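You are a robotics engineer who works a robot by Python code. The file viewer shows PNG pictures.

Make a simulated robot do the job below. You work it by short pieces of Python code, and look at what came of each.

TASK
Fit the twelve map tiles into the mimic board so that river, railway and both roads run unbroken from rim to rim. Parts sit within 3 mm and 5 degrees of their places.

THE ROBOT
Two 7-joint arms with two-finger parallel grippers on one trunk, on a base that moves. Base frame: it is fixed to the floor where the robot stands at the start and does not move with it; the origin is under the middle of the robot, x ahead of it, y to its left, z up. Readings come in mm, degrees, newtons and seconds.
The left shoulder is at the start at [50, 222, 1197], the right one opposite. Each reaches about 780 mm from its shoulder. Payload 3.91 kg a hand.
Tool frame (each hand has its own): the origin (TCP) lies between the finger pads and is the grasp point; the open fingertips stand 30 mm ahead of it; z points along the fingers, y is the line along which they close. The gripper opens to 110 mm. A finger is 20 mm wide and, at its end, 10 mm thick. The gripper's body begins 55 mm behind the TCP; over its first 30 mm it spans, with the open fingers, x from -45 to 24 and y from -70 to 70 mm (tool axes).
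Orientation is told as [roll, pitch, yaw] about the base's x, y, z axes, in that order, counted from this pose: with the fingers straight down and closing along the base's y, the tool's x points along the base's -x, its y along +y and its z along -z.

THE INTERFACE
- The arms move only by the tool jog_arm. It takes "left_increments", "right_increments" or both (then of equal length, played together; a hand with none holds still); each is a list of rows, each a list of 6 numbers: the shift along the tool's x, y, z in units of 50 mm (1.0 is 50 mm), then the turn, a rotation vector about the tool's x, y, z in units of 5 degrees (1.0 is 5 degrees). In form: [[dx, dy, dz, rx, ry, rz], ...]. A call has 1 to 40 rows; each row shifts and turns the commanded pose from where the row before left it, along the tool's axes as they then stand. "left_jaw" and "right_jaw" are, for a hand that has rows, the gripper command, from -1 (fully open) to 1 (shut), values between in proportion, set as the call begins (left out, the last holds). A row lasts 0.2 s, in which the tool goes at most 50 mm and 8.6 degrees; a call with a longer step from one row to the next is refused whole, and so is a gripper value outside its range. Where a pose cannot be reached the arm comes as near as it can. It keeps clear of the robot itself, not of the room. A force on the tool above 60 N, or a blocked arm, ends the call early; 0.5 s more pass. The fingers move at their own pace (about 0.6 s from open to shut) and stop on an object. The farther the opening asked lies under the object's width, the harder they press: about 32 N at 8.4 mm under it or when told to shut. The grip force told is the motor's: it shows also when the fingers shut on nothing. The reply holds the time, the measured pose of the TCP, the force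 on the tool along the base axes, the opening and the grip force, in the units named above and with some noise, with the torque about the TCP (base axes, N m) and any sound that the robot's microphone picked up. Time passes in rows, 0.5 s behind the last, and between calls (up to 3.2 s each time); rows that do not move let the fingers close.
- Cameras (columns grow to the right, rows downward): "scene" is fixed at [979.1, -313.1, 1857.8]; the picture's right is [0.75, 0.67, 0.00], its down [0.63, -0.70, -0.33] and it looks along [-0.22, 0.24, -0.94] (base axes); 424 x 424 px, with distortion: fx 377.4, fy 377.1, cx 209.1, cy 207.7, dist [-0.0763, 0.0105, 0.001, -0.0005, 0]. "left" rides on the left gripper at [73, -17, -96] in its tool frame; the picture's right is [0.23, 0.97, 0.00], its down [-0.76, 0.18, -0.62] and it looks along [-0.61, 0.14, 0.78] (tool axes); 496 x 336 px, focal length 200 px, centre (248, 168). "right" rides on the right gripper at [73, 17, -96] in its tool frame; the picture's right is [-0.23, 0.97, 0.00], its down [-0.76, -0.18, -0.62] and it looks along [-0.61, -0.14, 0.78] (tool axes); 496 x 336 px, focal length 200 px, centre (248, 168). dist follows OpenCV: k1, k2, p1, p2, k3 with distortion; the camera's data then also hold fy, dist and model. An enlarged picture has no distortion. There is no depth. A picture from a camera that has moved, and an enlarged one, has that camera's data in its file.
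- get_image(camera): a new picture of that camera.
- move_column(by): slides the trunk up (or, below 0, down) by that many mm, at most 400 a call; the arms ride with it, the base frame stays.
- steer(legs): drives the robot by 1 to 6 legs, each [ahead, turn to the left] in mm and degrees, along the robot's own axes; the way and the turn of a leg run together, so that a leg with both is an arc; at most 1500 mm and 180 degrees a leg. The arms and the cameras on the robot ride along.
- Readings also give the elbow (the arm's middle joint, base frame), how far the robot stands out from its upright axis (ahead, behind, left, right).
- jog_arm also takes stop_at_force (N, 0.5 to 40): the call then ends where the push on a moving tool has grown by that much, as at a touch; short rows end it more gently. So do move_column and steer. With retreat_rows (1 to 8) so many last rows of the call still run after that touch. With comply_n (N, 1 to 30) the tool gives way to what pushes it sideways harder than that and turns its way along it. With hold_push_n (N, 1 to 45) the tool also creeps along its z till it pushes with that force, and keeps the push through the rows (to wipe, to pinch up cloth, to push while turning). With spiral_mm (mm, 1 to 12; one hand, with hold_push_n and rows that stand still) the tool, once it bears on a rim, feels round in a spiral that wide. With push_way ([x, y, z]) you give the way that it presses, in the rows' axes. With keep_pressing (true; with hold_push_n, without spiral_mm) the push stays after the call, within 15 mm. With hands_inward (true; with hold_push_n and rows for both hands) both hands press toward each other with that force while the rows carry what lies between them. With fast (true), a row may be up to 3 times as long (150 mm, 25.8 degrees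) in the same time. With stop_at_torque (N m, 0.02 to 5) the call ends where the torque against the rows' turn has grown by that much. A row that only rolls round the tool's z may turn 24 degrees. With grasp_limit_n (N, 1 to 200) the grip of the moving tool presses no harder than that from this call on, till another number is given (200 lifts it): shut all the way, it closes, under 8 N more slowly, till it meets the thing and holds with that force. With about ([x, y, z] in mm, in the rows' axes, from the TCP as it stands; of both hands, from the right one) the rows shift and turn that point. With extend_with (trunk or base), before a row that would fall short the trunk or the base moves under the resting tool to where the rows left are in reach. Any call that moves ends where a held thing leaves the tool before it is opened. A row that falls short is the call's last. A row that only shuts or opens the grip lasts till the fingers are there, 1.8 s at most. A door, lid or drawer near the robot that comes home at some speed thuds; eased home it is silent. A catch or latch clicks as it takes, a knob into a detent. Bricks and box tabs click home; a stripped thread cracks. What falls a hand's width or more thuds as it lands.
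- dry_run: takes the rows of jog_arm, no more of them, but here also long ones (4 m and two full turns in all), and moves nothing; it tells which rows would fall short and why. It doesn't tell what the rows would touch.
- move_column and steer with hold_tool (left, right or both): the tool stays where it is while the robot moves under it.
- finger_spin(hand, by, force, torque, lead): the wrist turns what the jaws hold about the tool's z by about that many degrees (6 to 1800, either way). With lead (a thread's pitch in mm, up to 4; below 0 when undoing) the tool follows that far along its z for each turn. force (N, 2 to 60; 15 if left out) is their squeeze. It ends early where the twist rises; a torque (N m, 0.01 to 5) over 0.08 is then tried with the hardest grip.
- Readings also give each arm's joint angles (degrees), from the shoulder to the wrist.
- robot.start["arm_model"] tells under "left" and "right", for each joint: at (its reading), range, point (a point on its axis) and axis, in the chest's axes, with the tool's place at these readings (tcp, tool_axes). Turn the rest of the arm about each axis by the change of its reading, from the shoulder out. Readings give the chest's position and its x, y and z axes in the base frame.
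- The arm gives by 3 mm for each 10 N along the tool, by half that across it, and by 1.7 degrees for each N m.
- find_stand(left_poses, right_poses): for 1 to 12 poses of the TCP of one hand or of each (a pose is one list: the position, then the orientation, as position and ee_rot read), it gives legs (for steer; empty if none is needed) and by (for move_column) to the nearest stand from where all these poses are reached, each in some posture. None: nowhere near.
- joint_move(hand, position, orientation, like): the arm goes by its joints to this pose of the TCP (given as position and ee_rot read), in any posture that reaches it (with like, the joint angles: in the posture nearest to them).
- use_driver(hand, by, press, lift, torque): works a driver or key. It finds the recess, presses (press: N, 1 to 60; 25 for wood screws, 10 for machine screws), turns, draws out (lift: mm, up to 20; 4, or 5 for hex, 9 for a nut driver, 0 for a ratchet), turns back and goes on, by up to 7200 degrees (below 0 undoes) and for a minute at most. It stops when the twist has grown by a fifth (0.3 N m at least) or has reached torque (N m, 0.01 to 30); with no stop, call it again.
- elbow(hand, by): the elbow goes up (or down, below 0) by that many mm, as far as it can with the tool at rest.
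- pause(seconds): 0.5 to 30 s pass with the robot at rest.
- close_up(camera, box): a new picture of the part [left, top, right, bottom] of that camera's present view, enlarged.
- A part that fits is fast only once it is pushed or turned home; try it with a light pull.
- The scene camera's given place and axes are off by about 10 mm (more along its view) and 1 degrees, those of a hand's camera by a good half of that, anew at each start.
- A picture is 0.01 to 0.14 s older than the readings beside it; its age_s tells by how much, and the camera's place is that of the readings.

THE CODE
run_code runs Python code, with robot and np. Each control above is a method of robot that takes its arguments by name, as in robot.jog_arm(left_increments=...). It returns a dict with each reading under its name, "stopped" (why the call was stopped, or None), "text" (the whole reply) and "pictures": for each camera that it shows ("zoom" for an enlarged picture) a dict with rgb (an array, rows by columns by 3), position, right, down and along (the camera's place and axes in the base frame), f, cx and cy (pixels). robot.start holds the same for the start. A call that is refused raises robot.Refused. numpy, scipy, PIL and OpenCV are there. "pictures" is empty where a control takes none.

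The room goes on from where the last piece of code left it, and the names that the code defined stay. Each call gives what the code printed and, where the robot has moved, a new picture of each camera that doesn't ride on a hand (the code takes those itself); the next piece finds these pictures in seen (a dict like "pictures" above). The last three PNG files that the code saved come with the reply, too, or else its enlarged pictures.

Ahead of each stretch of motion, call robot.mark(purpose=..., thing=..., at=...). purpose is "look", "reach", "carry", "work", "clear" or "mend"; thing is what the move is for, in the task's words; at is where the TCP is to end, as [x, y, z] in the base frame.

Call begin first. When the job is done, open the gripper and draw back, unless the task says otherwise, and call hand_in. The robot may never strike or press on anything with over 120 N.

Request:
begin()

```text
The code runs in /workdir/runs/start0.
time_s: 0.0
left_position: [338.7, 47.4, 1089.1]
left_ee_rot: [0.1, 0.1, -0.1]
left_ft_force: [0.3, -0.6, 0.4]
left_ft_torque: [0.0, -0.03, 0.0]
left_gripper_width: 110.1
left_grasp_force: 0.1
left_joint angles: [151.1, 6.2, -137.2, 115.4, -31.0, 50.4, -121.7]
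left_elbow: [206.0, 239.9, 1452.7]
right_position: [360.5, -181.8, 994.9]
right_ee_rot: [0.0, -0.1, 0.1]
right_ft_force: [-0.1, 0.0, -0.6]
right_ft_torque: [-0.03, -0.02, -0.04]
right_gripper_width: 109.9
right_grasp_force: 0.0
right_joint angles: [58.7, 46.9, -56.2, 123.4, -102.7, 109.2, -111.9]
right_elbow: [241.1, -428.9, 1093.8]
trunk travel left (down, up): [-439.0, 43.0]
robot x, y, heading: [1.4, -1.0, 0.3]
stands out: [405.0, 293.0, 308.0, 498.0]
chest position: [0.1, -0.0, 1196.7]
chest axes: [[1.0, 0.0, 0.0], [0.0, 1.0, 0.0], [0.0, 0.0, 1.0]]
at 0 s; pictures: scene
```

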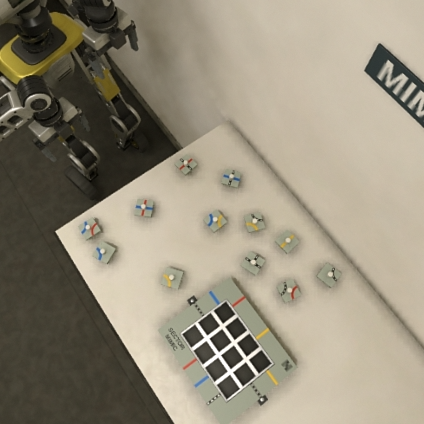

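```python
import numpy as np, cv2
from PIL import Image
print(robot.start.keys())
print({k:(v if k!='rgb' else v.shape) for k,v in robot.start['pictures']['scene'].items()})
print(robot.start['arm_model'])
z1=robot.close_up(camera='scene',box=[150,270,310,424])
print(z1['text'])
print({k:(v if k!='rgb' else v.shape) for k,v in z1['pictures']['zoom'].items()})
z2=robot.close_up(camera='scene',box=[65,140,255,310])
z3=robot.close_up(camera='scene',box=[190,150,355,315])
```

```text
dict_keys(['stopped', 'text', 'time_s', 'left_position', 'left_ee_rot', 'left_ft_force', 'left_ft_torque', 'left_gripper_width', 'left_grasp_force', 'left_joint angles', 'left_elbow', 'right_position', 'right_ee_rot', 'right_ft_force', 'right_ft_torque', 'right_gripper_width', 'right_grasp_force', 'right_joint angles', 'right_elbow', 'trunk travel left (down, up)', 'robot x, y, heading', 'stands out', 'chest position', 'chest axes', 'pictures', 'arm_model'])
{'position': array([ 979.1, -313.1, 1857.8]), 'right': array([0.7453, 0.6667, 0.    ]), 'down': array([ 0.6301, -0.7043, -0.3271]), 'along': array([-0.2181,  0.2438, -0.945 ]), 'f': 377.4, 'cx': 209.1, 'cy': 207.7, 'fy': 377.1, 'dist': array([-0.0763,  0.0105,  0.001 , -0.0005,  0.    ]), 'model': 'radial', 'age_s': 0.036, 'rgb': (424, 424, 3)}
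{'left': {'at': [151.09, 6.17, -137.23, 115.44, -31.03, 50.4, -121.71], 'range': [[-66.0, 170.0], [-23.0, 147.0], [-147.0, 147.0], [2.0, 144.0], [-164.0, 164.0], [-115.0, 115.0], [-172.0, 172.0]], 'point': [[50.0, 157.8, 0.0], [50.0, 222.2, 0.0], [92.9, 231.8, 77.7], [206.6, 240.7, 253.2], [258.5, 176.4, 207.7], [337.9, 48.0, 83.0], [338.0, 48.0, 28.0]], 'axis': [[0.0, -1.0, 0.0], [-0.8754, 0.0, 0.4835], [-0.4807, -0.1075, -0.8703], [0.5562, 0.7299, -0.3974], [-0.4056, 0.6558, 0.6367], [0.8505, 0.5259, 0.0002], [-0.0007, 0.0007, 1.0]], 'slides': [False, False, False, False, False, False, False], 'tcp': [338.1, 47.9, -107.0], 'tool_axes': [[-1.0, -0.0003, -0.0007], [-0.0003, 1.0, -0.0007], [0.0007, -0.0007, -1.0]]}, 'right': {'at': [58.74, 46.86, -56.23, 123.37, -102.73, 109.22, -111.91], 'range': [[-66.0, 170.0], [-23.0, 147.0], [-147.0, 147.0], [2.0, 144.0], [-164.0, 164.0], [-115.0, 115.0], [-172.0, 172.0]], 'point': [[50.0, -157.8, 0.0], [50.0, -222.2, 0.0], [102.2, -287.4, -31.7], [240.1, -428.0, -102.4], [291.2, -353.2, -76.2], [360.2, -181.6, -11.8], [360.2, -181.7, -66.8]], 'axis': [[0.0, -1.0, 0.0], [-0.519, 0.0, -0.8548], [0.5845, -0.7297, -0.3549], [0.0848, -0.3801, 0.9211], [0.3524, 0.8761, 0.3291], [-0.9278, 0.3732, 0.0], [-0.0001, -0.0001, -1.0]], 'slides': [False, False, False, False, False, False, False], 'tcp': [360.2, -181.7, -201.8], 'tool_axes': [[-1.0, 0.0001, 0.0001], [0.0001, 1.0, -0.0001], [-0.0001, -0.0001, -1.0]]}}
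2.57 times; it has an f, cx and cy of its own
{'position': array([ 979.1, -313.1, 1857.8]), 'right': array([0.7453, 0.6667, 0.    ]), 'down': array([ 0.6301, -0.7043, -0.3271]), 'along': array([-0.2181,  0.2438, -0.945 ]), 'f': 971.5, 'cx': 155.9, 'cy': -155.4, 'age_s': 0.036, 'rgb': (424, 424, 3)}
at 0 s; pictures: 002_zoom.png, 003_zoom.png, 004_zoom.png
```

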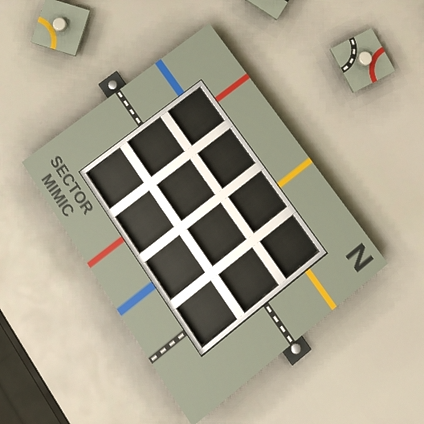

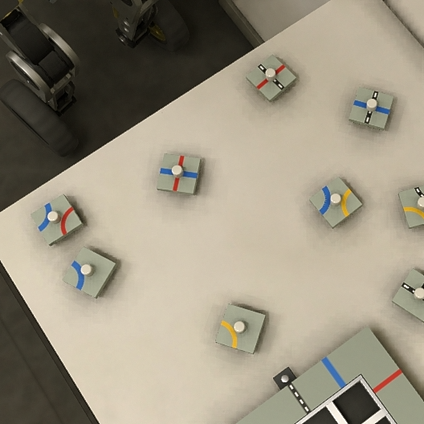

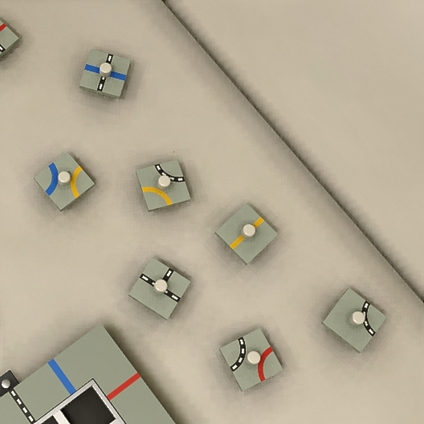

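```python
import os
print(os.listdir('.'))
L=robot.get_image(camera='left'); R=robot.get_image(camera='right')
print(L['text']);
print({k:(v if k!='rgb' else v.shape) for k,v in L['pictures']['left'].items()})
print({k:(v if k!='rgb' else v.shape) for k,v in R['pictures']['right'].items()})
im=np.vstack([L['pictures']['left']['rgb'],R['pictures']['right']['rgb']])
Image.fromarray(im).resize((992,1344),Image.LANCZOS).save('a.png')
tiles_px={'A':(186,165),'B':(232,179),'C':(145,208),'D':(91,229),'E':(105,252),'F':(216,220),'G':(255,222),'H':(288,241),'I':(254,263),'J':(290,291),'K':(330,275),'L':(172,279)}
Z={}
for k,(u,v) in tiles_px.items():
    Z[k]=robot.close_up(camera='scene',box=[u-35,v-35,u+35,v+35])['pictures']['zoom']
rows=[]
ks=list(Z)
for i in range(3):
    row=[]
    for k in ks[i*4:i*4+4]:
        a=Z[k]['rgb'][106:318,106:318].copy()
        a=cv2.resize(a,(318,318),interpolation=cv2.INTER_CUBIC)
        cv2.putText(a,k,(5,25),0,1,(0,0,0),2)
        row.append(a)
    rows.append(np.hstack(row))
Image.fromarray(np.vstack(rows)).save('b.png')
```

```text
['now.json', '.link', '.new', '.mark', '.shown', 'printed.txt', 'pics']
taken
{'position': array([ 265. ,   29.9, 1185.9]), 'right': array([-0.2254,  0.9743, -0.0015]), 'down': array([0.7618, 0.1773, 0.6231]), 'along': array([ 0.6073,  0.1392, -0.7821]), 'f': 200.0, 'cx': 248.0, 'cy': 168.0, 'age_s': 0.026, 'rgb': (336, 496, 3)}
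{'position': array([ 287.6, -163.7, 1091.7]), 'right': array([ 0.2281,  0.9736, -0.001 ]), 'down': array([ 0.7618, -0.1778,  0.6229]), 'along': array([ 0.6063, -0.1428, -0.7823]), 'f': 200.0, 'cx': 248.0, 'cy': 168.0, 'age_s': 0.023, 'rgb': (336, 496, 3)}
at 0 s; pictures: a.png, b.png
```

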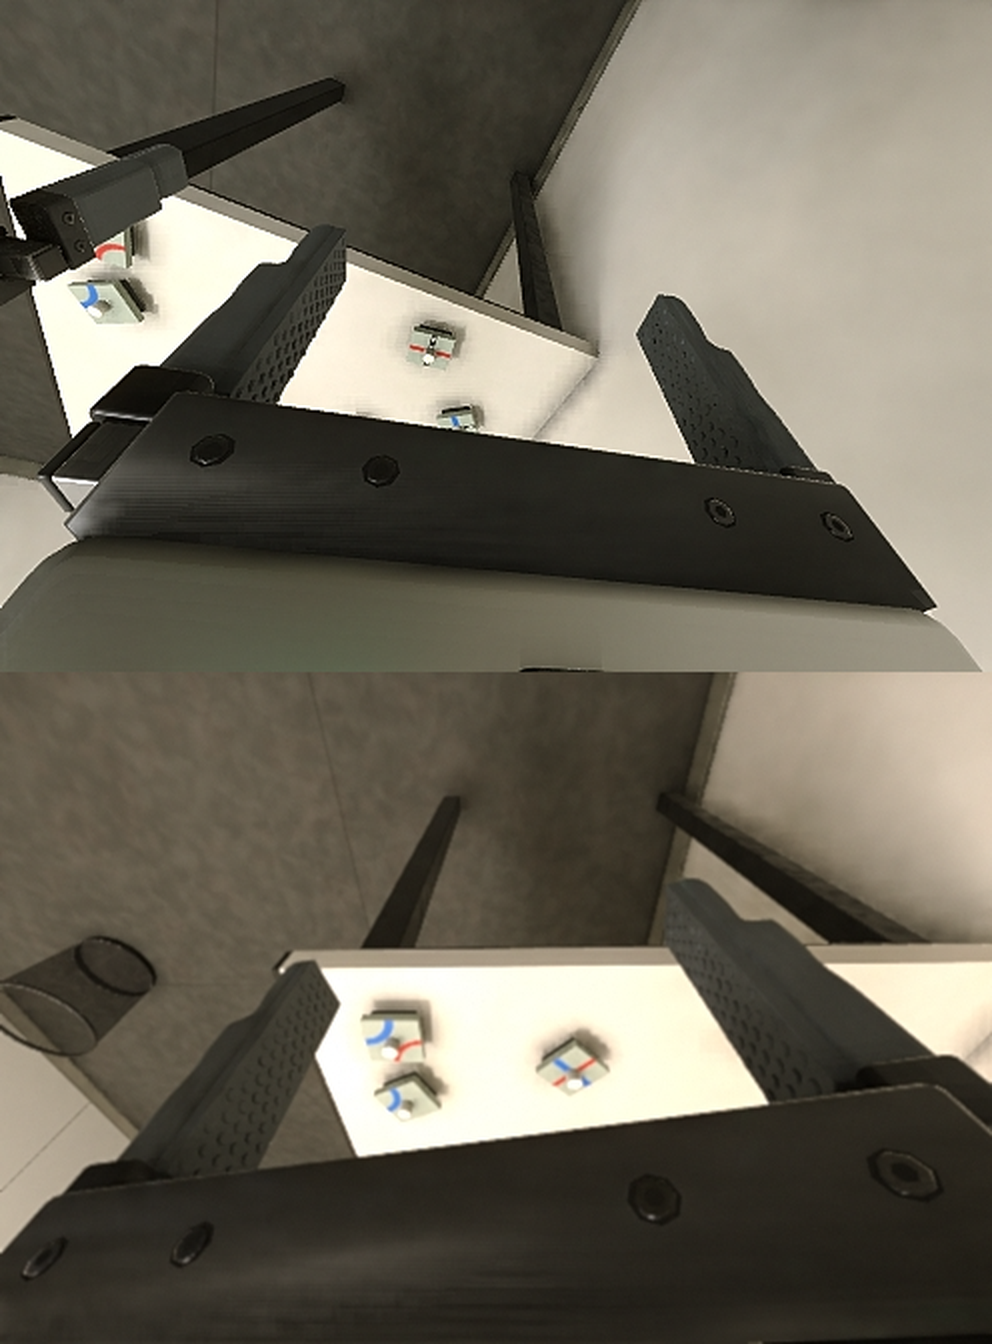

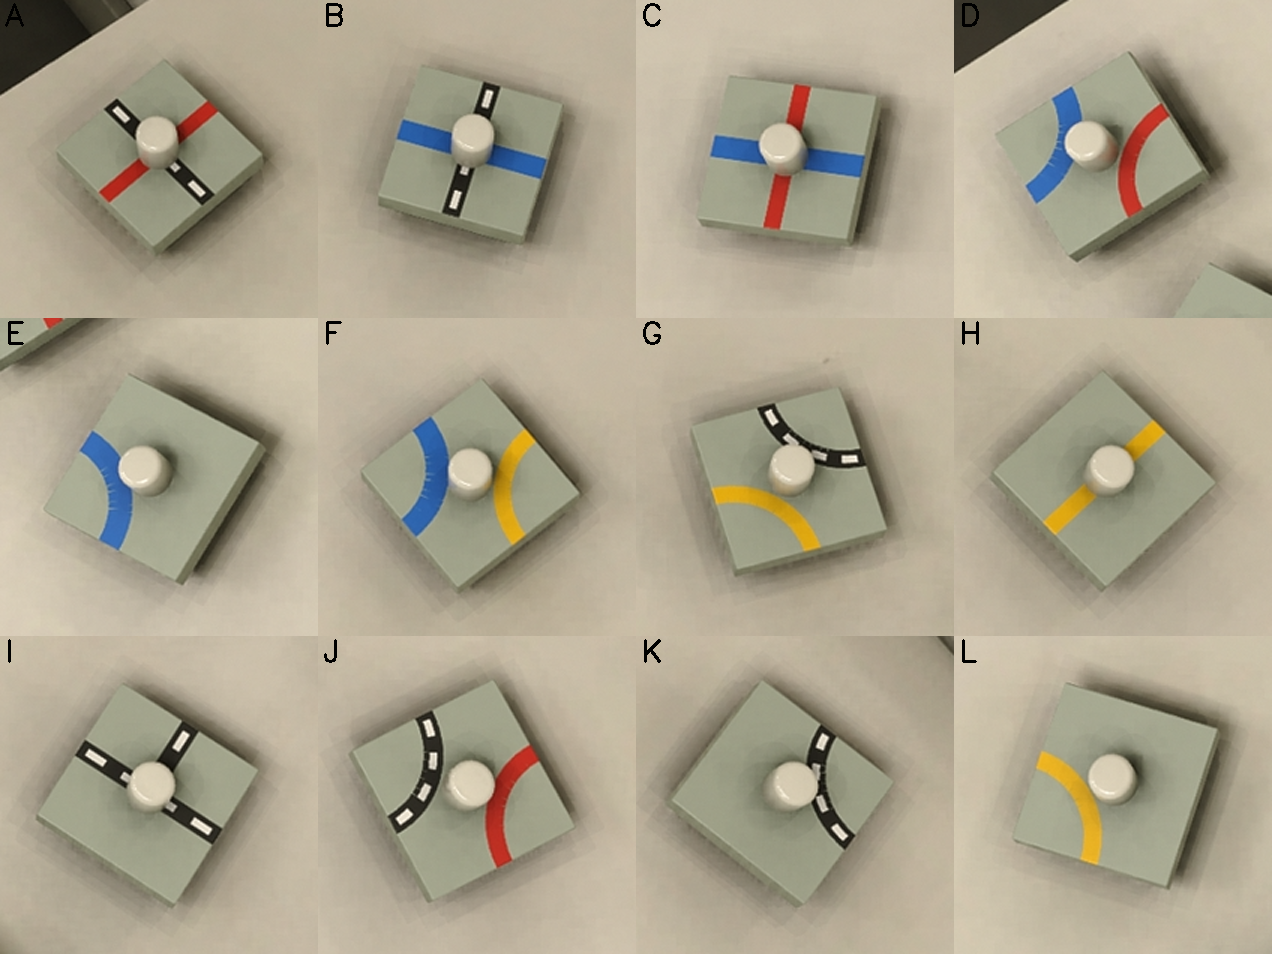

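```python
def cam_of(p): return {k:v for k,v in p.items() if k!='rgb'}
def ray(p,u,v):
    f=p['f']; fy=p.get('fy',f)
    if 'dist' in p and p['dist'] is not None and np.any(p['dist']):
        K=np.array([[f,0,p['cx']],[0,fy,p['cy']],[0,0,1]])
        x,y=cv2.undistortPoints(np.array([[[u,v]]],float),K,np.array(p['dist']))[0,0]
    else:
        x,y=(u-p['cx'])/f,(v-p['cy'])/fy
    d=x*np.array(p['right'])+y*np.array(p['down'])+np.array(p['along'])
    return np.array(p['position'],float),d/np.linalg.norm(d)
def onz(p,u,v,z):
    o,d=ray(p,u,v); return o+d*(z-o[2])/d[2]
def proj(p,P):
    q=np.atleast_2d(P)-np.array(p['position'])
    x=q@p['right']/(q@p['along']); y=q@p['down']/(q@p['along'])
    if 'dist' in p and p['dist'] is not None:
        k1,k2,p1,p2,k3=p['dist']; r2=x*x+y*y; s=1+k1*r2+k2*r2*r2+k3*r2**3
        x,y=x*s+2*p1*x*y+p2*(r2+2*x*x), y*s+p1*(r2+2*y*y)+2*p2*x*y
    return np.stack([x*p['f']+p['cx'],y*p.get('fy',p['f'])+p['cy']],1)
def tri(rays):
    A=np.zeros((3,3));b=np.zeros(3)
    for o,d in rays:
        M=np.eye(3)-np.outer(d,d);A+=M;b+=M@o
    P=np.linalg.solve(A,b)
    return P,[np.linalg.norm(np.cross(P-o,d)) for o,d in rays]
S0=robot.start['pictures']['scene']
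L0=L['pictures']['left'];R0=R['pictures']['right']
for k in Z: print(k,cam_of(Z[k]))
zr=robot.close_up(camera='right',box=[165,130,315,250])['pictures']['zoom']
zl=robot.close_up(camera='left',box=[190,140,270,220])['pictures']['zoom']
zb=robot.close_up(camera='scene',box=[175,290,285,410])['pictures']['zoom']
print(cam_of(zr),zr['rgb'].shape,cam_of(zl),zl['rgb'].shape)
Image.fromarray(zr['rgb']).resize((992,672),Image.BICUBIC).save('a.png')
Image.fromarray(zl['rgb']).resize((992,672),Image.BICUBIC).save('b.png')
Image.fromarray(zb['rgb']).resize((1060,1060),Image.BICUBIC).save('c.png')
```

```text
A {'position': array([ 979.1, -313.1, 1857.8]), 'right': array([0.7453, 0.6667, 0.    ]), 'down': array([ 0.6301, -0.7043, -0.3271]), 'along': array([-0.2181,  0.2438, -0.945 ]), 'f': 2268.0, 'cx': 351.4, 'cy': 470.0, 'age_s': 0.036}
B {'position': array([ 979.1, -313.1, 1857.8]), 'right': array([0.7453, 0.6667, 0.    ]), 'down': array([ 0.6301, -0.7043, -0.3271]), 'along': array([-0.2181,  0.2438, -0.945 ]), 'f': 2276.4, 'cx': 72.9, 'cy': 386.1, 'age_s': 0.036}
C {'position': array([ 979.1, -313.1, 1857.8]), 'right': array([0.7453, 0.6667, 0.    ]), 'down': array([ 0.6301, -0.7043, -0.3271]), 'along': array([-0.2181,  0.2438, -0.945 ]), 'f': 2268.0, 'cx': 598.7, 'cy': 210.3, 'age_s': 0.036}
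D {'position': array([ 979.1, -313.1, 1857.8]), 'right': array([0.7453, 0.6667, 0.    ]), 'down': array([ 0.6301, -0.7043, -0.3271]), 'along': array([-0.2181,  0.2438, -0.945 ]), 'f': 2229.5, 'cx': 916.3, 'cy': 84.5, 'age_s': 0.036}
E {'position': array([ 979.1, -313.1, 1857.8]), 'right': array([0.7453, 0.6667, 0.    ]), 'down': array([ 0.6301, -0.7043, -0.3271]), 'along': array([-0.2181,  0.2438, -0.945 ]), 'f': 2232.2, 'cx': 833.4, 'cy': -53.2, 'age_s': 0.036}
F {'position': array([ 979.1, -313.1, 1857.8]), 'right': array([0.7453, 0.6667, 0.    ]), 'down': array([ 0.6301, -0.7043, -0.3271]), 'along': array([-0.2181,  0.2438, -0.945 ]), 'f': 2282.1, 'cx': 170.1, 'cy': 137.4, 'age_s': 0.036}
G {'position': array([ 979.1, -313.1, 1857.8]), 'right': array([0.7453, 0.6667, 0.    ]), 'down': array([ 0.6301, -0.7043, -0.3271]), 'along': array([-0.2181,  0.2438, -0.945 ]), 'f': 2273.6, 'cx': -65.7, 'cy': 125.3, 'age_s': 0.036}
H {'position': array([ 979.1, -313.1, 1857.8]), 'right': array([0.7453, 0.6667, 0.    ]), 'down': array([ 0.6301, -0.7043, -0.3271]), 'along': array([-0.2181,  0.2438, -0.945 ]), 'f': 2254.1, 'cx': -262.8, 'cy': 11.1, 'age_s': 0.036}
I {'position': array([ 979.1, -313.1, 1857.8]), 'right': array([0.7453, 0.6667, 0.    ]), 'down': array([ 0.6301, -0.7043, -0.3271]), 'along': array([-0.2181,  0.2438, -0.945 ]), 'f': 2262.5, 'cx': -59.4, 'cy': -121.8, 'age_s': 0.036}
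J {'position': array([ 979.1, -313.1, 1857.8]), 'right': array([0.7453, 0.6667, 0.    ]), 'down': array([ 0.6301, -0.7043, -0.3271]), 'along': array([-0.2181,  0.2438, -0.945 ]), 'f': 2232.2, 'cx': -272.1, 'cy': -286.3, 'age_s': 0.036}
K {'position': array([ 979.1, -313.1, 1857.8]), 'right': array([0.7453, 0.6667, 0.    ]), 'down': array([ 0.6301, -0.7043, -0.3271]), 'along': array([-0.2181,  0.2438, -0.945 ]), 'f': 2205.4, 'cx': -504.5, 'cy': -187.7, 'age_s': 0.036}
L {'position': array([ 979.1, -313.1, 1857.8]), 'right': array([0.7453, 0.6667, 0.    ]), 'down': array([ 0.6301, -0.7043, -0.3271]), 'along': array([-0.2181,  0.2438, -0.945 ]), 'f': 2256.8, 'cx': 435.4, 'cy': -217.3, 'age_s': 0.036}
{'position': array([ 287.6, -163.7, 1091.7]), 'right': array([ 0.2281,  0.9736, -0.001 ]), 'down': array([ 0.7618, -0.1778,  0.6229]), 'along': array([ 0.6063, -0.1428, -0.7823]), 'f': 560.1, 'cx': 270.4, 'cy': 106.4, 'age_s': 0.023} (336, 496, 3) {'position': array([ 265. ,   29.9, 1185.9]), 'right': array([-0.2254,  0.9743, -0.0015]), 'down': array([0.7618, 0.1773, 0.6231]), 'along': array([ 0.6073,  0.1392, -0.7821]), 'f': 840.2, 'cx': 323.6, 'cy': 117.6, 'age_s': 0.026} (336, 496, 3)
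at 0 s; pictures: a.png, b.png, c.png
```

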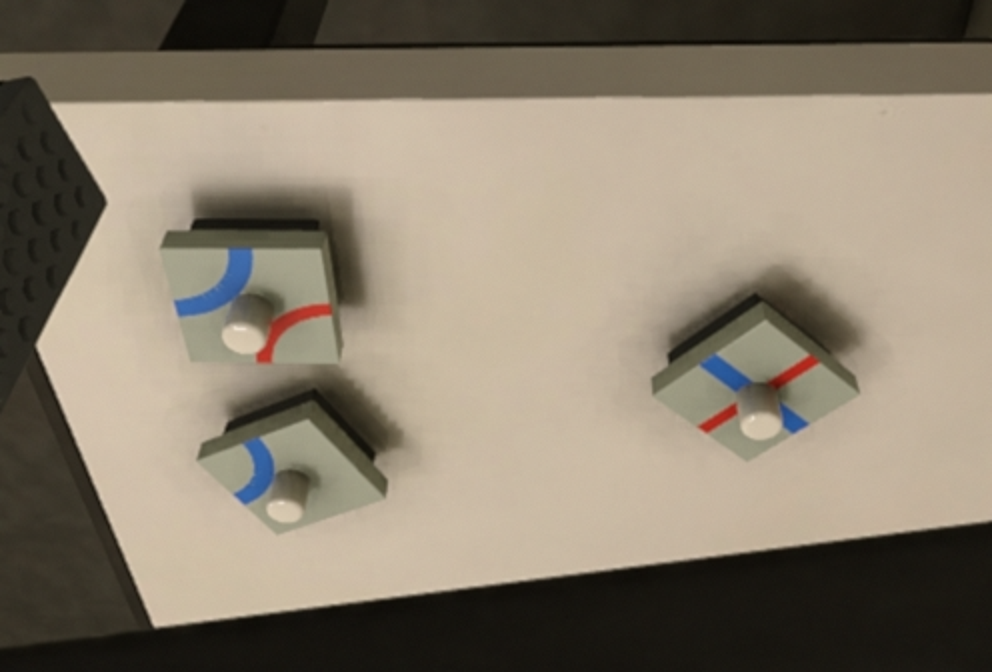

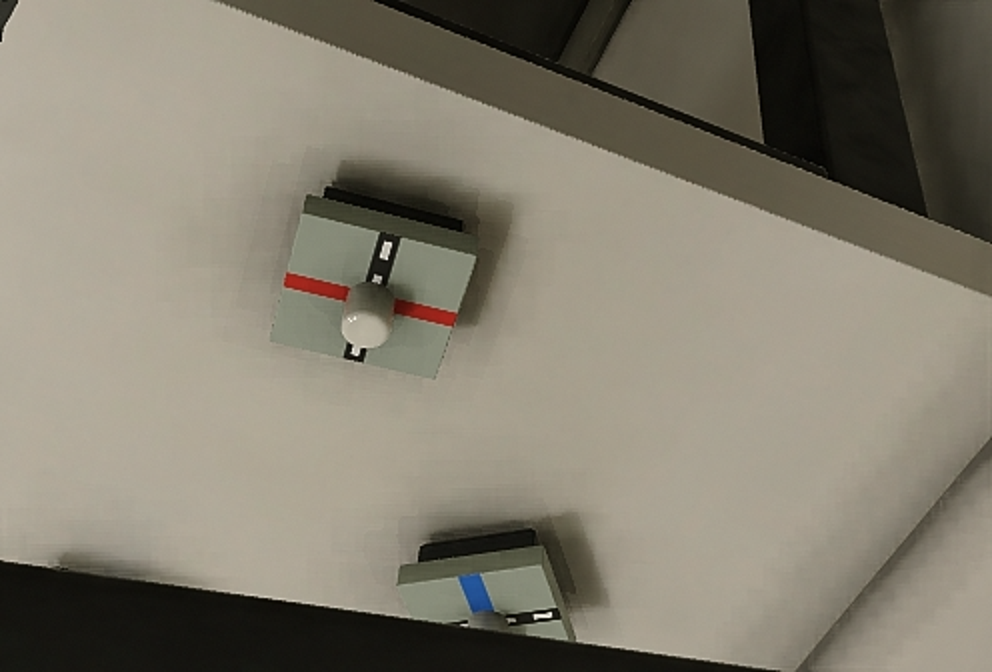

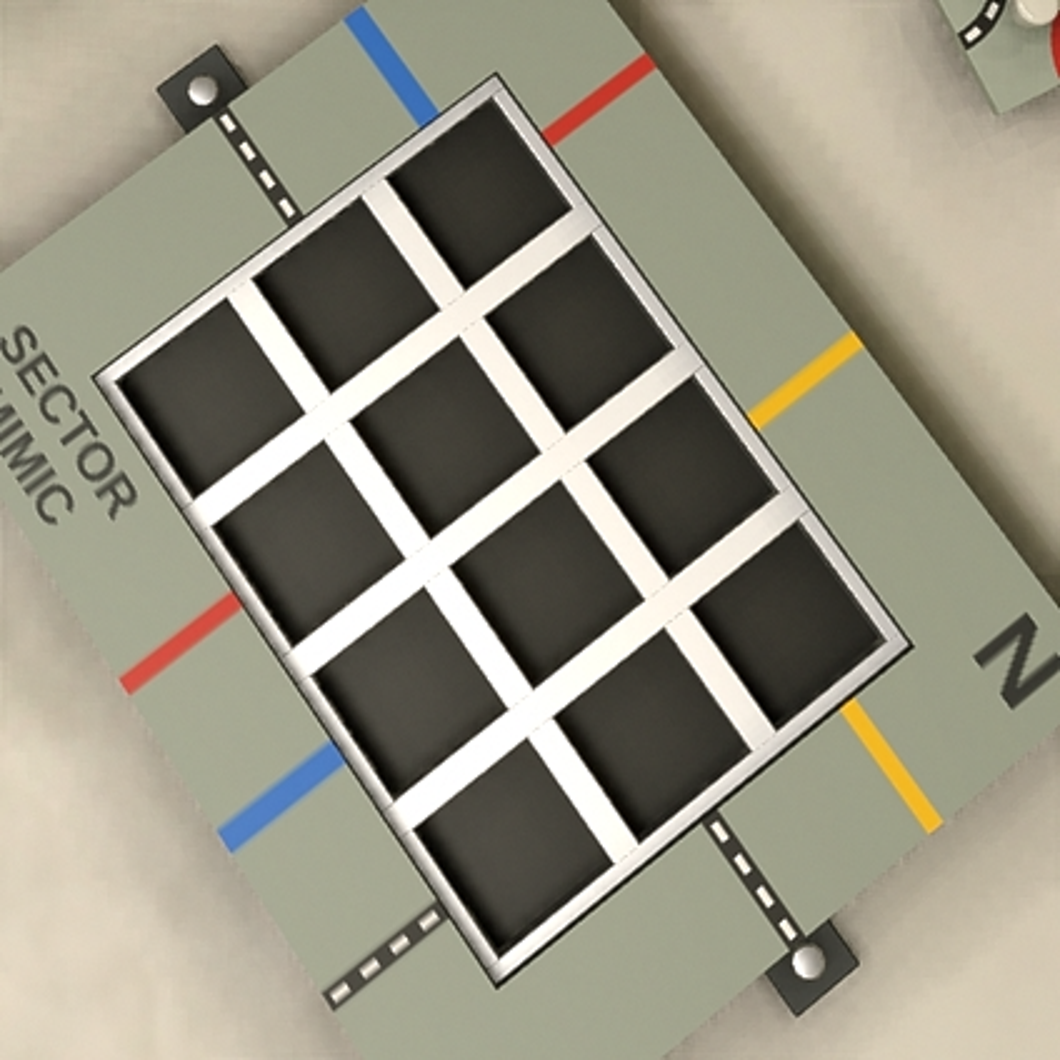

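```python
# knob tops in b.png montage coordinates -> zoom px
mont={'A':(157,136),'B':(472,134),'C':(780,144),'D':(1086,143),'E':(142,468),'F':(469,470),'G':(791,465),'H':(1111,467),'I':(150,784),'J':(472,782),'K':(795,784),'L':(1112,778)}
def m2z(k,u,v):
    i=ks.index(k); u-=318*(i%4); v-=318*(i//4)
    return (u+.5)/1.5-.5+106,(v+.5)/1.5-.5+106
for k,p,uv in [('D',zr,(244,332)),('E',zr,(285,505)),('C',zr,(760,423)),('A',zl,(366,324))]:
    print(k,tri([ray(Z[k],*m2z(k,*mont[k])),ray(p,uv[0]/2,uv[1]/2)]))
# table corners
print(tri([ray(S0,55,232),ray(R0,290/2,(966-672)/2)]))
print(tri([ray(S0,224,122),ray(L0,598/2,357/2)]))
```

```text
D (array([ 521.44596687, -321.7236228 ,  824.38256519]), [np.float64(1.2731541171528735), np.float64(1.2731541171528262)])
E (array([ 606.78472374, -339.88872563,  828.81337945]), [np.float64(1.5591654266724113), np.float64(1.5591654266722894)])
C (array([ 597.48492855, -164.93200856,  830.70700225]), [np.float64(6.90249822734654), np.float64(6.902498227346523)])
A (array([592.11558912,  18.72444215, 826.26294844]), [np.float64(4.483981885316914), np.float64(4.483981885316904)])
(array([ 438.31513816, -398.00506671,  777.61516368]), [np.float64(2.332629045902019), np.float64(2.332629045902079)])
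(array([570.42138476, 225.91044054, 793.25892385]), [np.float64(10.493697280853885), np.float64(10.493697280853828)])
at 0 s; pictures: none, as the robot has not moved
```

```python
def mosaic_pics():
    out=[]
    for v in range(100,424,60):
        for u in range(40,380,60):
            v2=min(v,354)
            out.append(robot.close_up(camera='scene',box=[u,v2,u+70,v2+70])['pictures']['zoom'])
    return out
MP=mosaic_pics()
def ortho(pics,z,x0,x1,y0,y1,s=1.0):
    # picture: columns = +x, rows = -y
    xs=np.arange(x0,x1,1/s); ys=np.arange(y1,y0,-1/s)
    X,Y=np.meshgrid(xs,ys); P=np.stack([X.ravel(),Y.ravel(),np.full(X.size,z)],1)
    out=np.zeros(X.shape+(3,),np.uint8); best=np.full(X.shape,-1.0)
    for p in pics:
        uv=proj(p,P).astype(np.float32); u=uv[:,0].reshape(X.shape); v=uv[:,1].reshape(X.shape)
        h,w=p['rgb'].shape[:2]
        m=np.minimum(np.minimum(u,w-1-u),np.minimum(v,h-1-v))
        m=np.where(m>=0,m+p['f'],-1)
        sel=m>best
        if not sel.any(): continue
        im=cv2.remap(p['rgb'],u,v,cv2.INTER_CUBIC)
        out[sel]=im[sel]; best[sel]=m[sel]
    return out
o=ortho([S0]+MP,808,200,1400,-700,400,1.0)
for x in range(200,1400,100):
    cv2.line(o,(x-200,0),(x-200,1100),(0,255,255),1); cv2.putText(o,str(x),(x-198,15),0,.5,(255,0,0),1)
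for y in range(-700,400,100):
    cv2.line(o,(0,400-y),(1200,400-y),(0,255,255),1); cv2.putText(o,str(y),(2,398-y),0,.5,(255,0,0),1)
Image.fromarray(o).save('a.png')
```

```text
at 0 s; pictures: a.png
```

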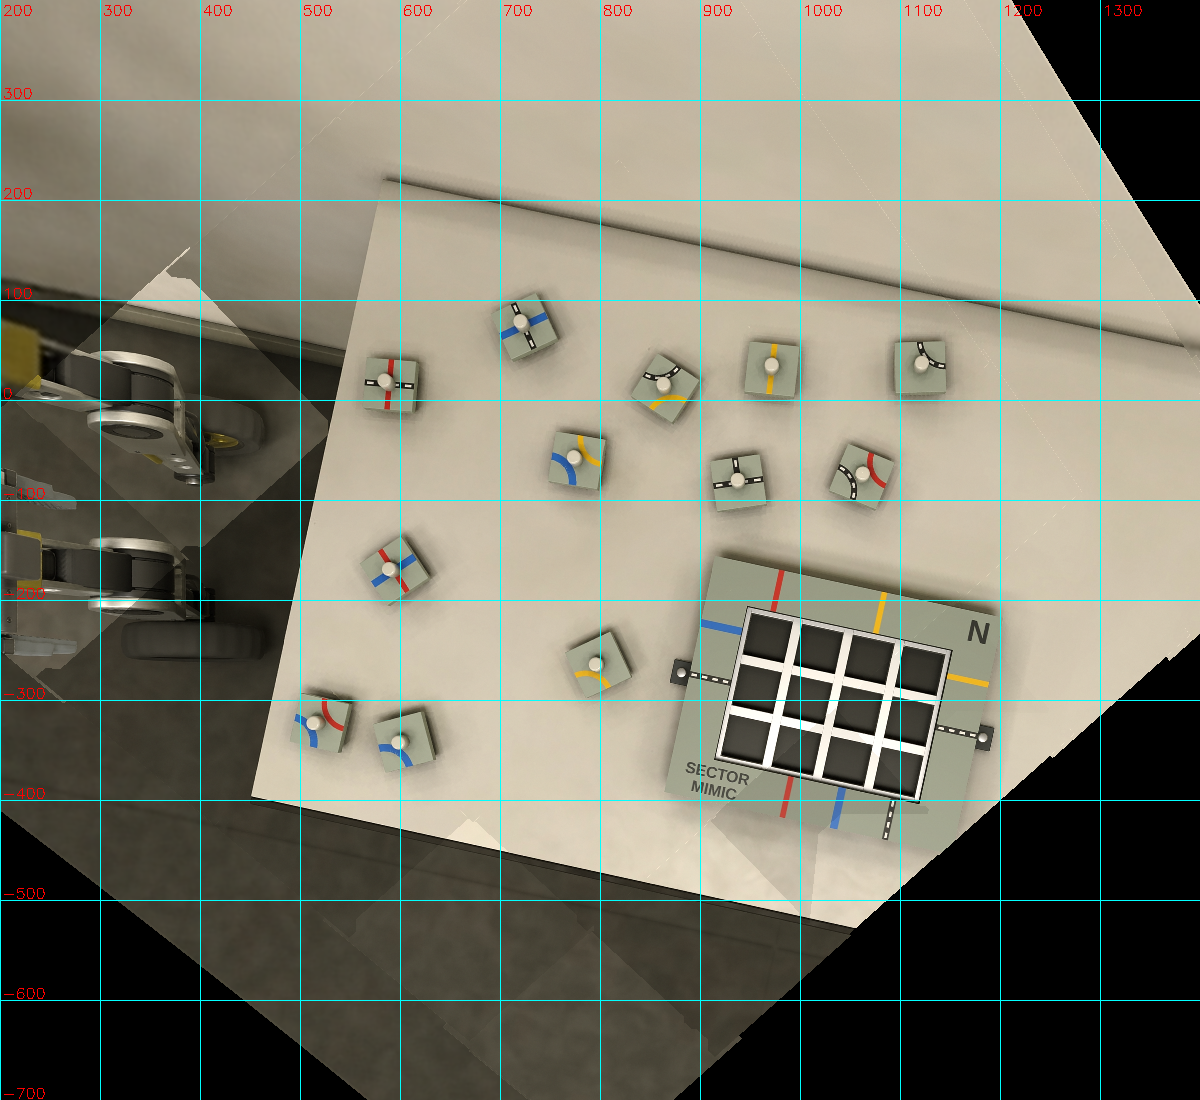

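```python
zz=robot.close_up(camera='scene',box=[0,0,210,210])['pictures']['zoom']
Image.fromarray(zz['rgb']).resize((1060,1060),Image.BICUBIC).save('a.png')
def grid(o,x0,x1,y0,y1,s,step):
    o=o.copy()
    for x in range(int(np.ceil(x0/step)*step),int(x1),step):
        c=int((x-x0)*s); cv2.line(o,(c,0),(c,o.shape[0]),(0,255,255),1); cv2.putText(o,str(x),(c+2,15),0,.5,(255,0,0),1)
    for y in range(int(np.ceil(y0/step)*step),int(y1),step):
        r=int((y1-y)*s); cv2.line(o,(0,r),(o.shape[1],r),(0,255,255),1); cv2.putText(o,str(y),(2,r-2),0,.5,(255,0,0),1)
    return o
def orthof(p,z,x0,x1,y0,y1,s):
    o=ortho([p],z,x0,x1,y0,y1,s)
    xs=np.arange(x0,x1,1/s); ys=np.arange(y1,y0,-1/s); X,Y=np.meshgrid(xs,ys)
    dep=(X-p['position'][0])*p['along'][0]+(Y-p['position'][1])*p['along'][1]+(z-p['position'][2])*p['along'][2]
    o[dep<=1]=0
    return grid(o,x0,x1,y0,y1,s,500)
Image.fromarray(np.hstack([orthof(R0,0,-600,2000,-2600,700,.25),orthof(L0,0,-600,2000,-2600,700,.25)])).save('b.png')
Image.fromarray(orthof(S0,0,-900,2000,-1600,700,.4)).save('c.png')
for pos in ([1120,35,830],[725,78,830],[1032,-305,850]):
    print(pos, robot.find_stand(right_poses=[pos+[0,0,78]]))
```

```text
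[1120, 35, 830] {'stopped': None, 'text': 'legs: None\nby: None', 'legs': None, 'by': None, 'pictures': {}}
[725, 78, 830] {'stopped': None, 'text': 'legs: [[75.0, 0.0], [0.0, 60.0]]\nby: -100.0', 'legs': [[75.0, 0.0], [0.0, 60.0]], 'by': -100.0, 'pictures': {}}
[1032, -305, 850] {'stopped': None, 'text': 'legs: [[0.0, -45.0], [954.6, 0.0], [0.0, 105.0]]\nby: -100.0', 'legs': [[0.0, -45.0], [954.6, 0.0], [0.0, 105.0]], 'by': -100.0, 'pictures': {}}
at 0 s; pictures: scene, a.png, b.png, c.png
```

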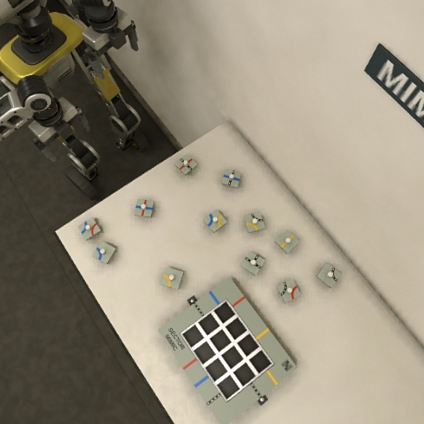

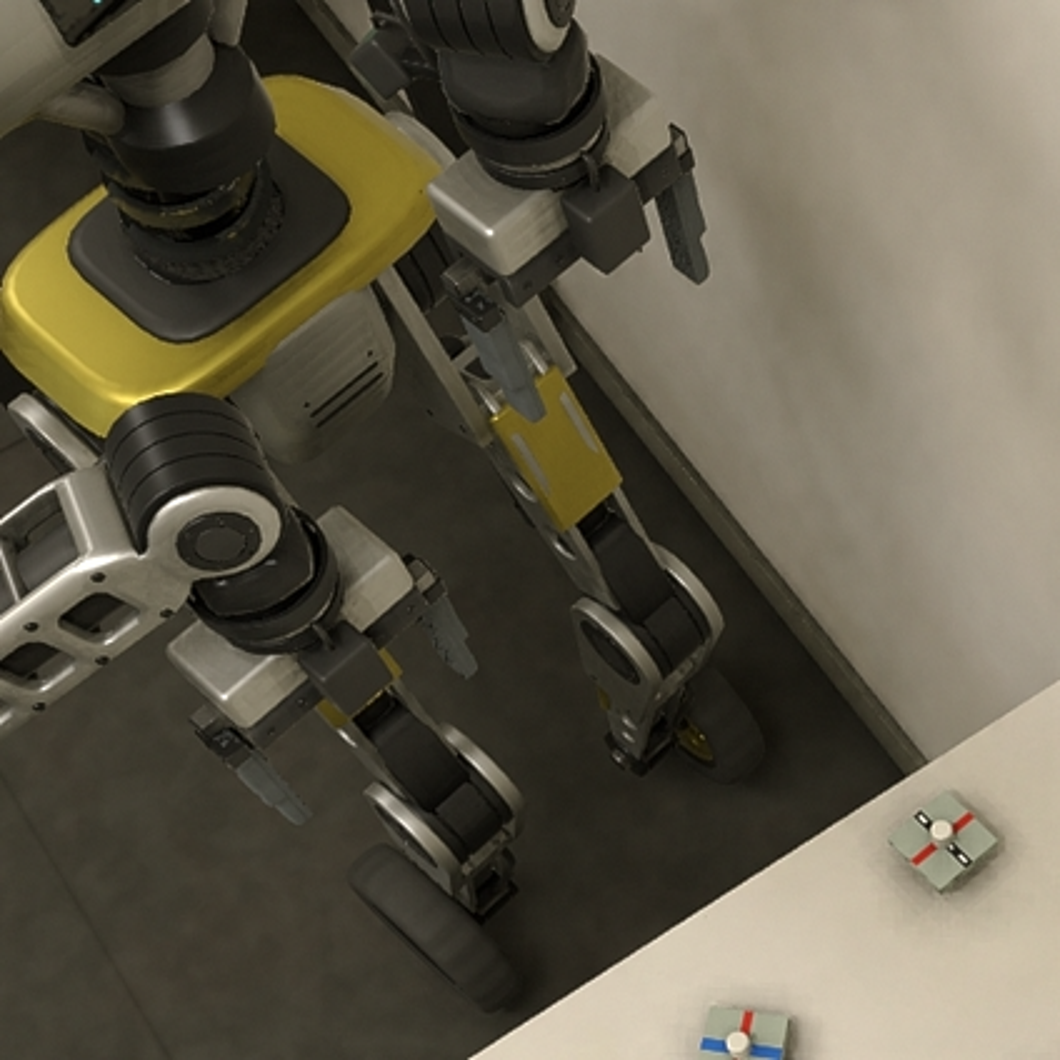

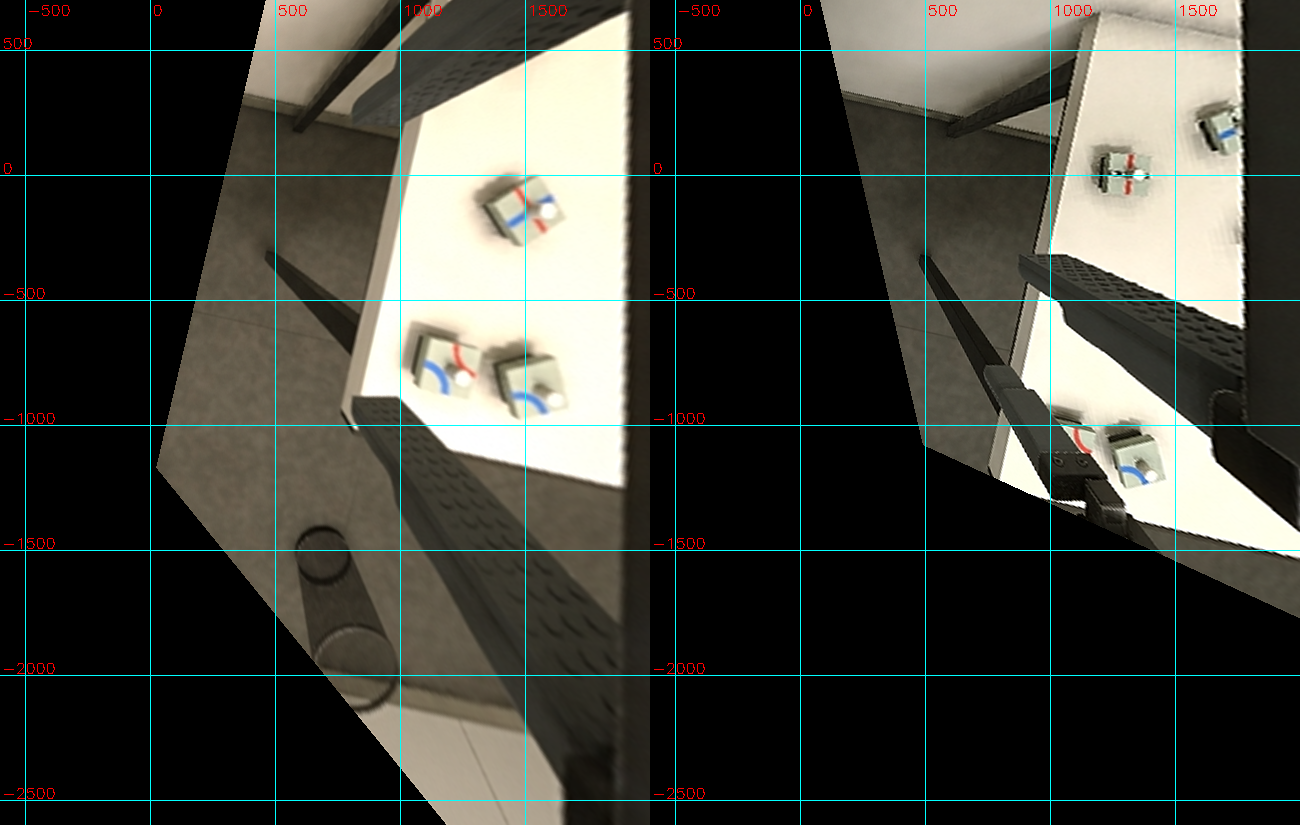

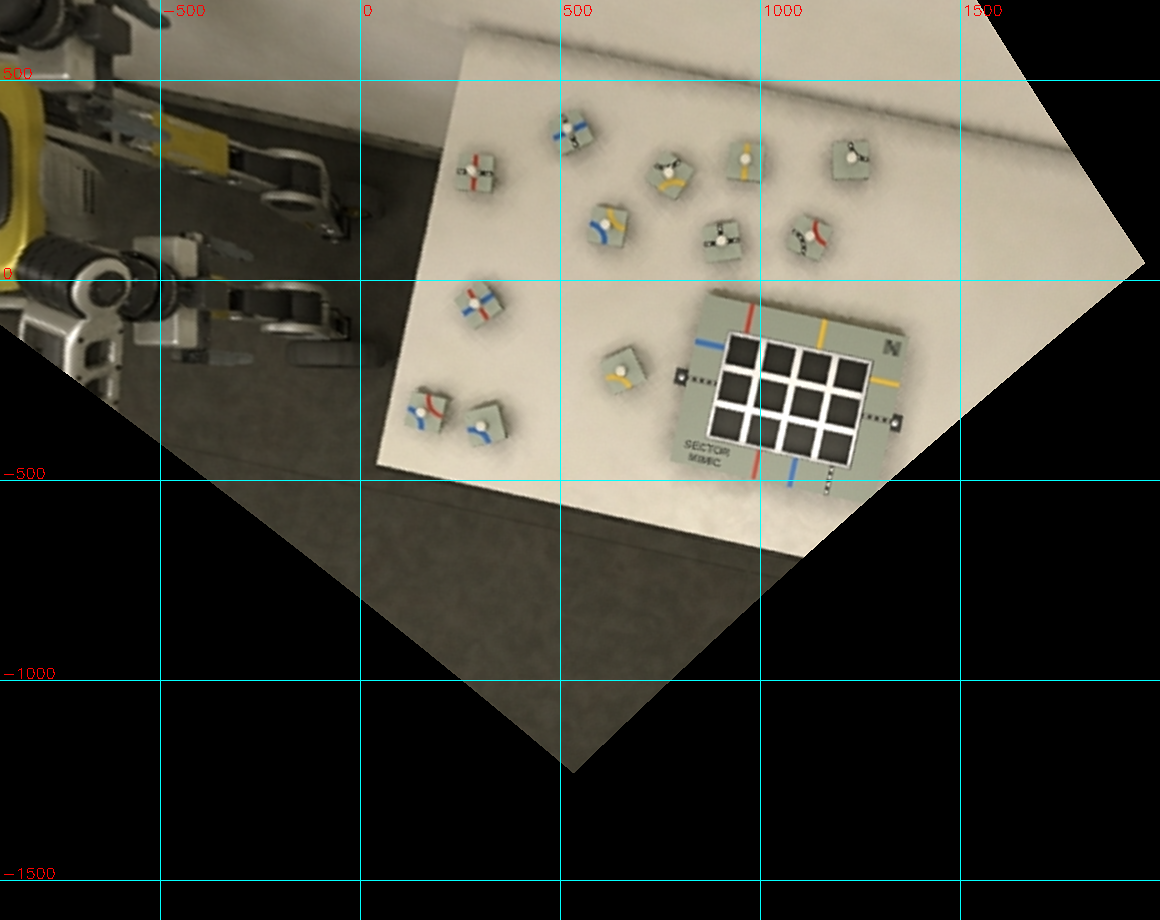

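```python
from scipy.spatial.transform import Rotation as Rot
from scipy.optimize import least_squares
AM=robot.start['arm_model']
R_DOWN=np.diag([-1.,1,-1])
def rpy2R(e): return Rot.from_euler('xyz',e,degrees=True).as_matrix()@R_DOWN
def R2rpy(R): return Rot.from_matrix(R@R_DOWN.T).as_euler('xyz',degrees=True)
def rodr(a,t):
    K=np.array([[0,-a[2],a[1]],[a[2],0,-a[0]],[-a[1],a[0],0]]); return np.eye(3)+np.sin(t)*K+(1-np.cos(t))*K@K
AMn={h:dict(at=np.array(AM[h]['at']),ax=np.array([np.array(a)/np.linalg.norm(a) for a in AM[h]['axis']]),pt=np.array(AM[h]['point']),tcp=np.array(AM[h]['tcp']),R=np.array(AM[h]['tool_axes']).T,rg=np.array(AM[h]['range'])) for h in AM}
def fk(h,q,full=False):
    m=AMn[h]; R=np.eye(3); t=np.zeros(3); pts=[];axs=[]
    for i in range(7):
        pts.append(R@m['pt'][i]+t); axs.append(R@m['ax'][i])
        Ri=rodr(m['ax'][i],np.radians(q[i]-m['at'][i])); ti=m['pt'][i]-Ri@m['pt'][i]
        t=R@ti+t; R=R@Ri
    if full: return R@m['tcp']+t,R@m['R'],np.array(pts),np.array(axs)
    return R@m['tcp']+t,R@m['R']
for h in AM:
    p,R_,pts,axs=fk(h,np.zeros(7),True); print(h,p.round(),R_.round(2),pts.round(),axs.round(2),sep='\n')
TU=np.array([np.cos(np.radians(-12)),np.sin(np.radians(-12))]); TW=np.array([-TU[1],TU[0]]); T0=np.array([440,-398.])
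def uw(p): d=np.array(p[:2])-T0; return np.array([d@TU,d@TW])
def xy(u,w): return T0+u*TU+w*TW
def legs_end(legs,st=(0,0,0)):
    x,y,a=st
    for d,t in legs:
        a0=np.radians(a); tr=np.radians(t)
        if abs(tr)<1e-9: x+=d*np.cos(a0); y+=d*np.sin(a0)
        else: x+=d/tr*(np.sin(a0+tr)-np.sin(a0)); y+=-d/tr*(np.cos(a0+tr)-np.cos(a0))
        a+=t
    return x,y,a
for u in (400,575):
  for w in (400,440,480,520,565):
    for pitch in (0,-30):
        pos=list(xy(u,w))+[845]
        for hand in ('left','right'):
            r=robot.find_stand(**{hand+'_poses':[pos+[0,pitch,78]]})
            if r['legs'] is not None:
                e=legs_end(r['legs']); print(u,w,pitch,hand,uw(e).round(),round(e[2]-78),r['by'])
            else: print(u,w,pitch,hand,None)
```

```text
left
[  50.  222. -776.]
[[-1.  0. -0.]
 [ 0.  1. -0.]
 [ 0. -0. -1.]]
[[  50.  158.    0.]
 [  50.  222.    0.]
 [  50.  222.  -89.]
 [  70.  222. -298.]
 [  50.  222. -390.]
 [  50.  222. -586.]
 [  50.  222. -641.]]
[[ 0. -1.  0.]
 [ 1.  0. -0.]
 [ 0. -0.  1.]
 [-0. -1.  0.]
 [-0. -0.  1.]
 [-0. -1.  0.]
 [ 0.  0.  1.]]
right
[  50. -222. -776.]
[[-1. -0. -0.]
 [-0.  1. -0.]
 [ 0. -0. -1.]]
[[  50. -158.    0.]
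 [  50. -222.    0.]
 [  50. -222.  -89.]
 [  70. -222. -298.]
 [  50. -222. -390.]
 [  50. -222. -586.]
 [  50. -222. -641.]]
[[ 0. -1.  0.]
 [-1.  0.  0.]
 [-0.  0. -1.]
 [ 0. -1. -0.]
 [-0.  0. -1.]
 [ 0. -1. -0.]
 [-0. -0. -1.]]
400 400 0 left [-277.  271.] -138 -100.0
400 400 0 right [-277.  271.] -18 -100.0
400 400 -30 left [ 141. -253.] -78 0.0
400 400 -30 right [-277.  271.] -18 -100.0
400 440 0 left [-277.  271.] -138 -100.0
400 440 0 right [-277.  271.] -18 -100.0
400 440 -30 left [-277.  271.] -138 -200.0
400 440 -30 right [-277.  271.] -18 -100.0
400 480 0 left [-277.  271.] -138 -100.0
400 480 0 right [-277.  271.] 12 -100.0
400 480 -30 left [-277.  271.] -138 -200.0
400 480 -30 right [-277.  271.] -18 -200.0
400 520 0 left [-277.  271.] -138 -100.0
400 520 0 right [-277.  271.] 12 -100.0
400 520 -30 left [-277.  271.] -138 -200.0
400 520 -30 right [-277.  271.] -18 -200.0
400 565 0 left [-277.  271.] -138 -100.0
400 565 0 right [-277.  271.] 12 -100.0
400 565 -30 left [-277.  271.] -138 -200.0
400 565 -30 right [-277.  271.] -18 -200.0
575 400 0 left [ 361. -207.] -78 0.0
575 400 0 right [ 345. -134.] 12 -300.0
575 400 -30 left [ 287. -222.] -78 0.0
575 400 -30 right [ 345. -134.] -18 -300.0
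575 440 0 left [ 434. -191.] -78 0.0
575 440 0 right [ 419. -117.] 12 -300.0
575 440 -30 left [ 287. -222.] -78 -100.0
575 440 -30 right [ 361. -207.] 12 -100.0
575 480 0 left [ 345. -134.] -78 -300.0
575 480 0 right [ 419. -117.] 12 -300.0
575 480 -30 left [ 361. -207.] -78 0.0
575 480 -30 right [ 345. -134.] 12 -300.0
575 520 0 left [ 419. -117.] -78 -300.0
575 520 0 right None
575 520 -30 left [ 361. -207.] -78 -100.0
575 520 -30 right [ 419. -117.] 12 -300.0
575 565 0 left [ 492. -102.] -78 -300.0
575 565 0 right None
575 565 -30 left [ 345. -134.] -78 -300.0
575 565 -30 right [ 419. -117.] 12 -300.0
at 0 s; pictures: scene
```

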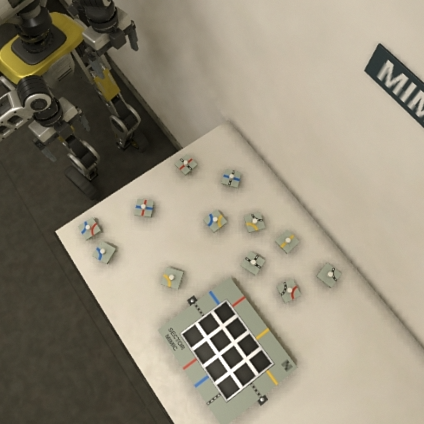

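```python
def zoom_at(camn,base,P,half=None):
    u,v=proj(base,P)[0]
    if camn=='scene':
        hw=hh=half or 35; W,H=424,424
    else:
        hw=half or 41; hh=hw*336/496; W,H=496,336
    u=np.clip(u,hw,W-hw); v=np.clip(v,hh,H-hh)
    return robot.close_up(camera=camn,box=[float(u-hw),float(v-hh),float(u+hw),float(v+hh)])['pictures']['zoom']
kn={k:onz(Z[k],*m2z(k,*mont[k]),827) for k in ks}
for k in ks: print(k,kn[k].round(),uw(kn[k]).round())
HZ={}
for k in 'DEC': HZ['right',k]=zoom_at('right',R0,kn[k]-[0,0,18])
for k in 'AE': HZ['left',k]=zoom_at('left',L0,kn[k]-[0,0,18])
up=lambda a,s=2: cv2.resize(a,None,fx=s,fy=s,interpolation=cv2.INTER_CUBIC)
def save(a,n): Image.fromarray(a).save(n)
save(np.vstack([up(HZ['right','D']['rgb']),up(HZ['right','C']['rgb'])]),'a.png')
save(np.vstack([up(HZ['left','A']['rgb']),up(HZ['left','E']['rgb'])]),'b.png')
zb1=robot.close_up(camera='scene',box=[175,295,245,365])['pictures']['zoom']
save(up(zb1['rgb'],3),'c.png')
```

```text
A [592.  14. 827.] [ 63. 434.]
B [725.  72. 827.] [181. 519.]
C [ 596. -171.  827.] [105. 254.]
D [ 522. -323.  827.] [65. 91.]
E [ 605. -341.  827.] [150.  90.]
F [777. -62. 827.] [260. 399.]
G [865.  10. 827.] [330. 488.]
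H [971.  29. 827.] [431. 528.]
I [938. -84. 827.] [422. 410.]
J [1061.  -77.  827.] [540. 443.]
K [1119.   31.  827.] [575. 561.]
L [ 799. -265.  827.] [324. 205.]
at 0 s; pictures: a.png, b.png, c.png
```

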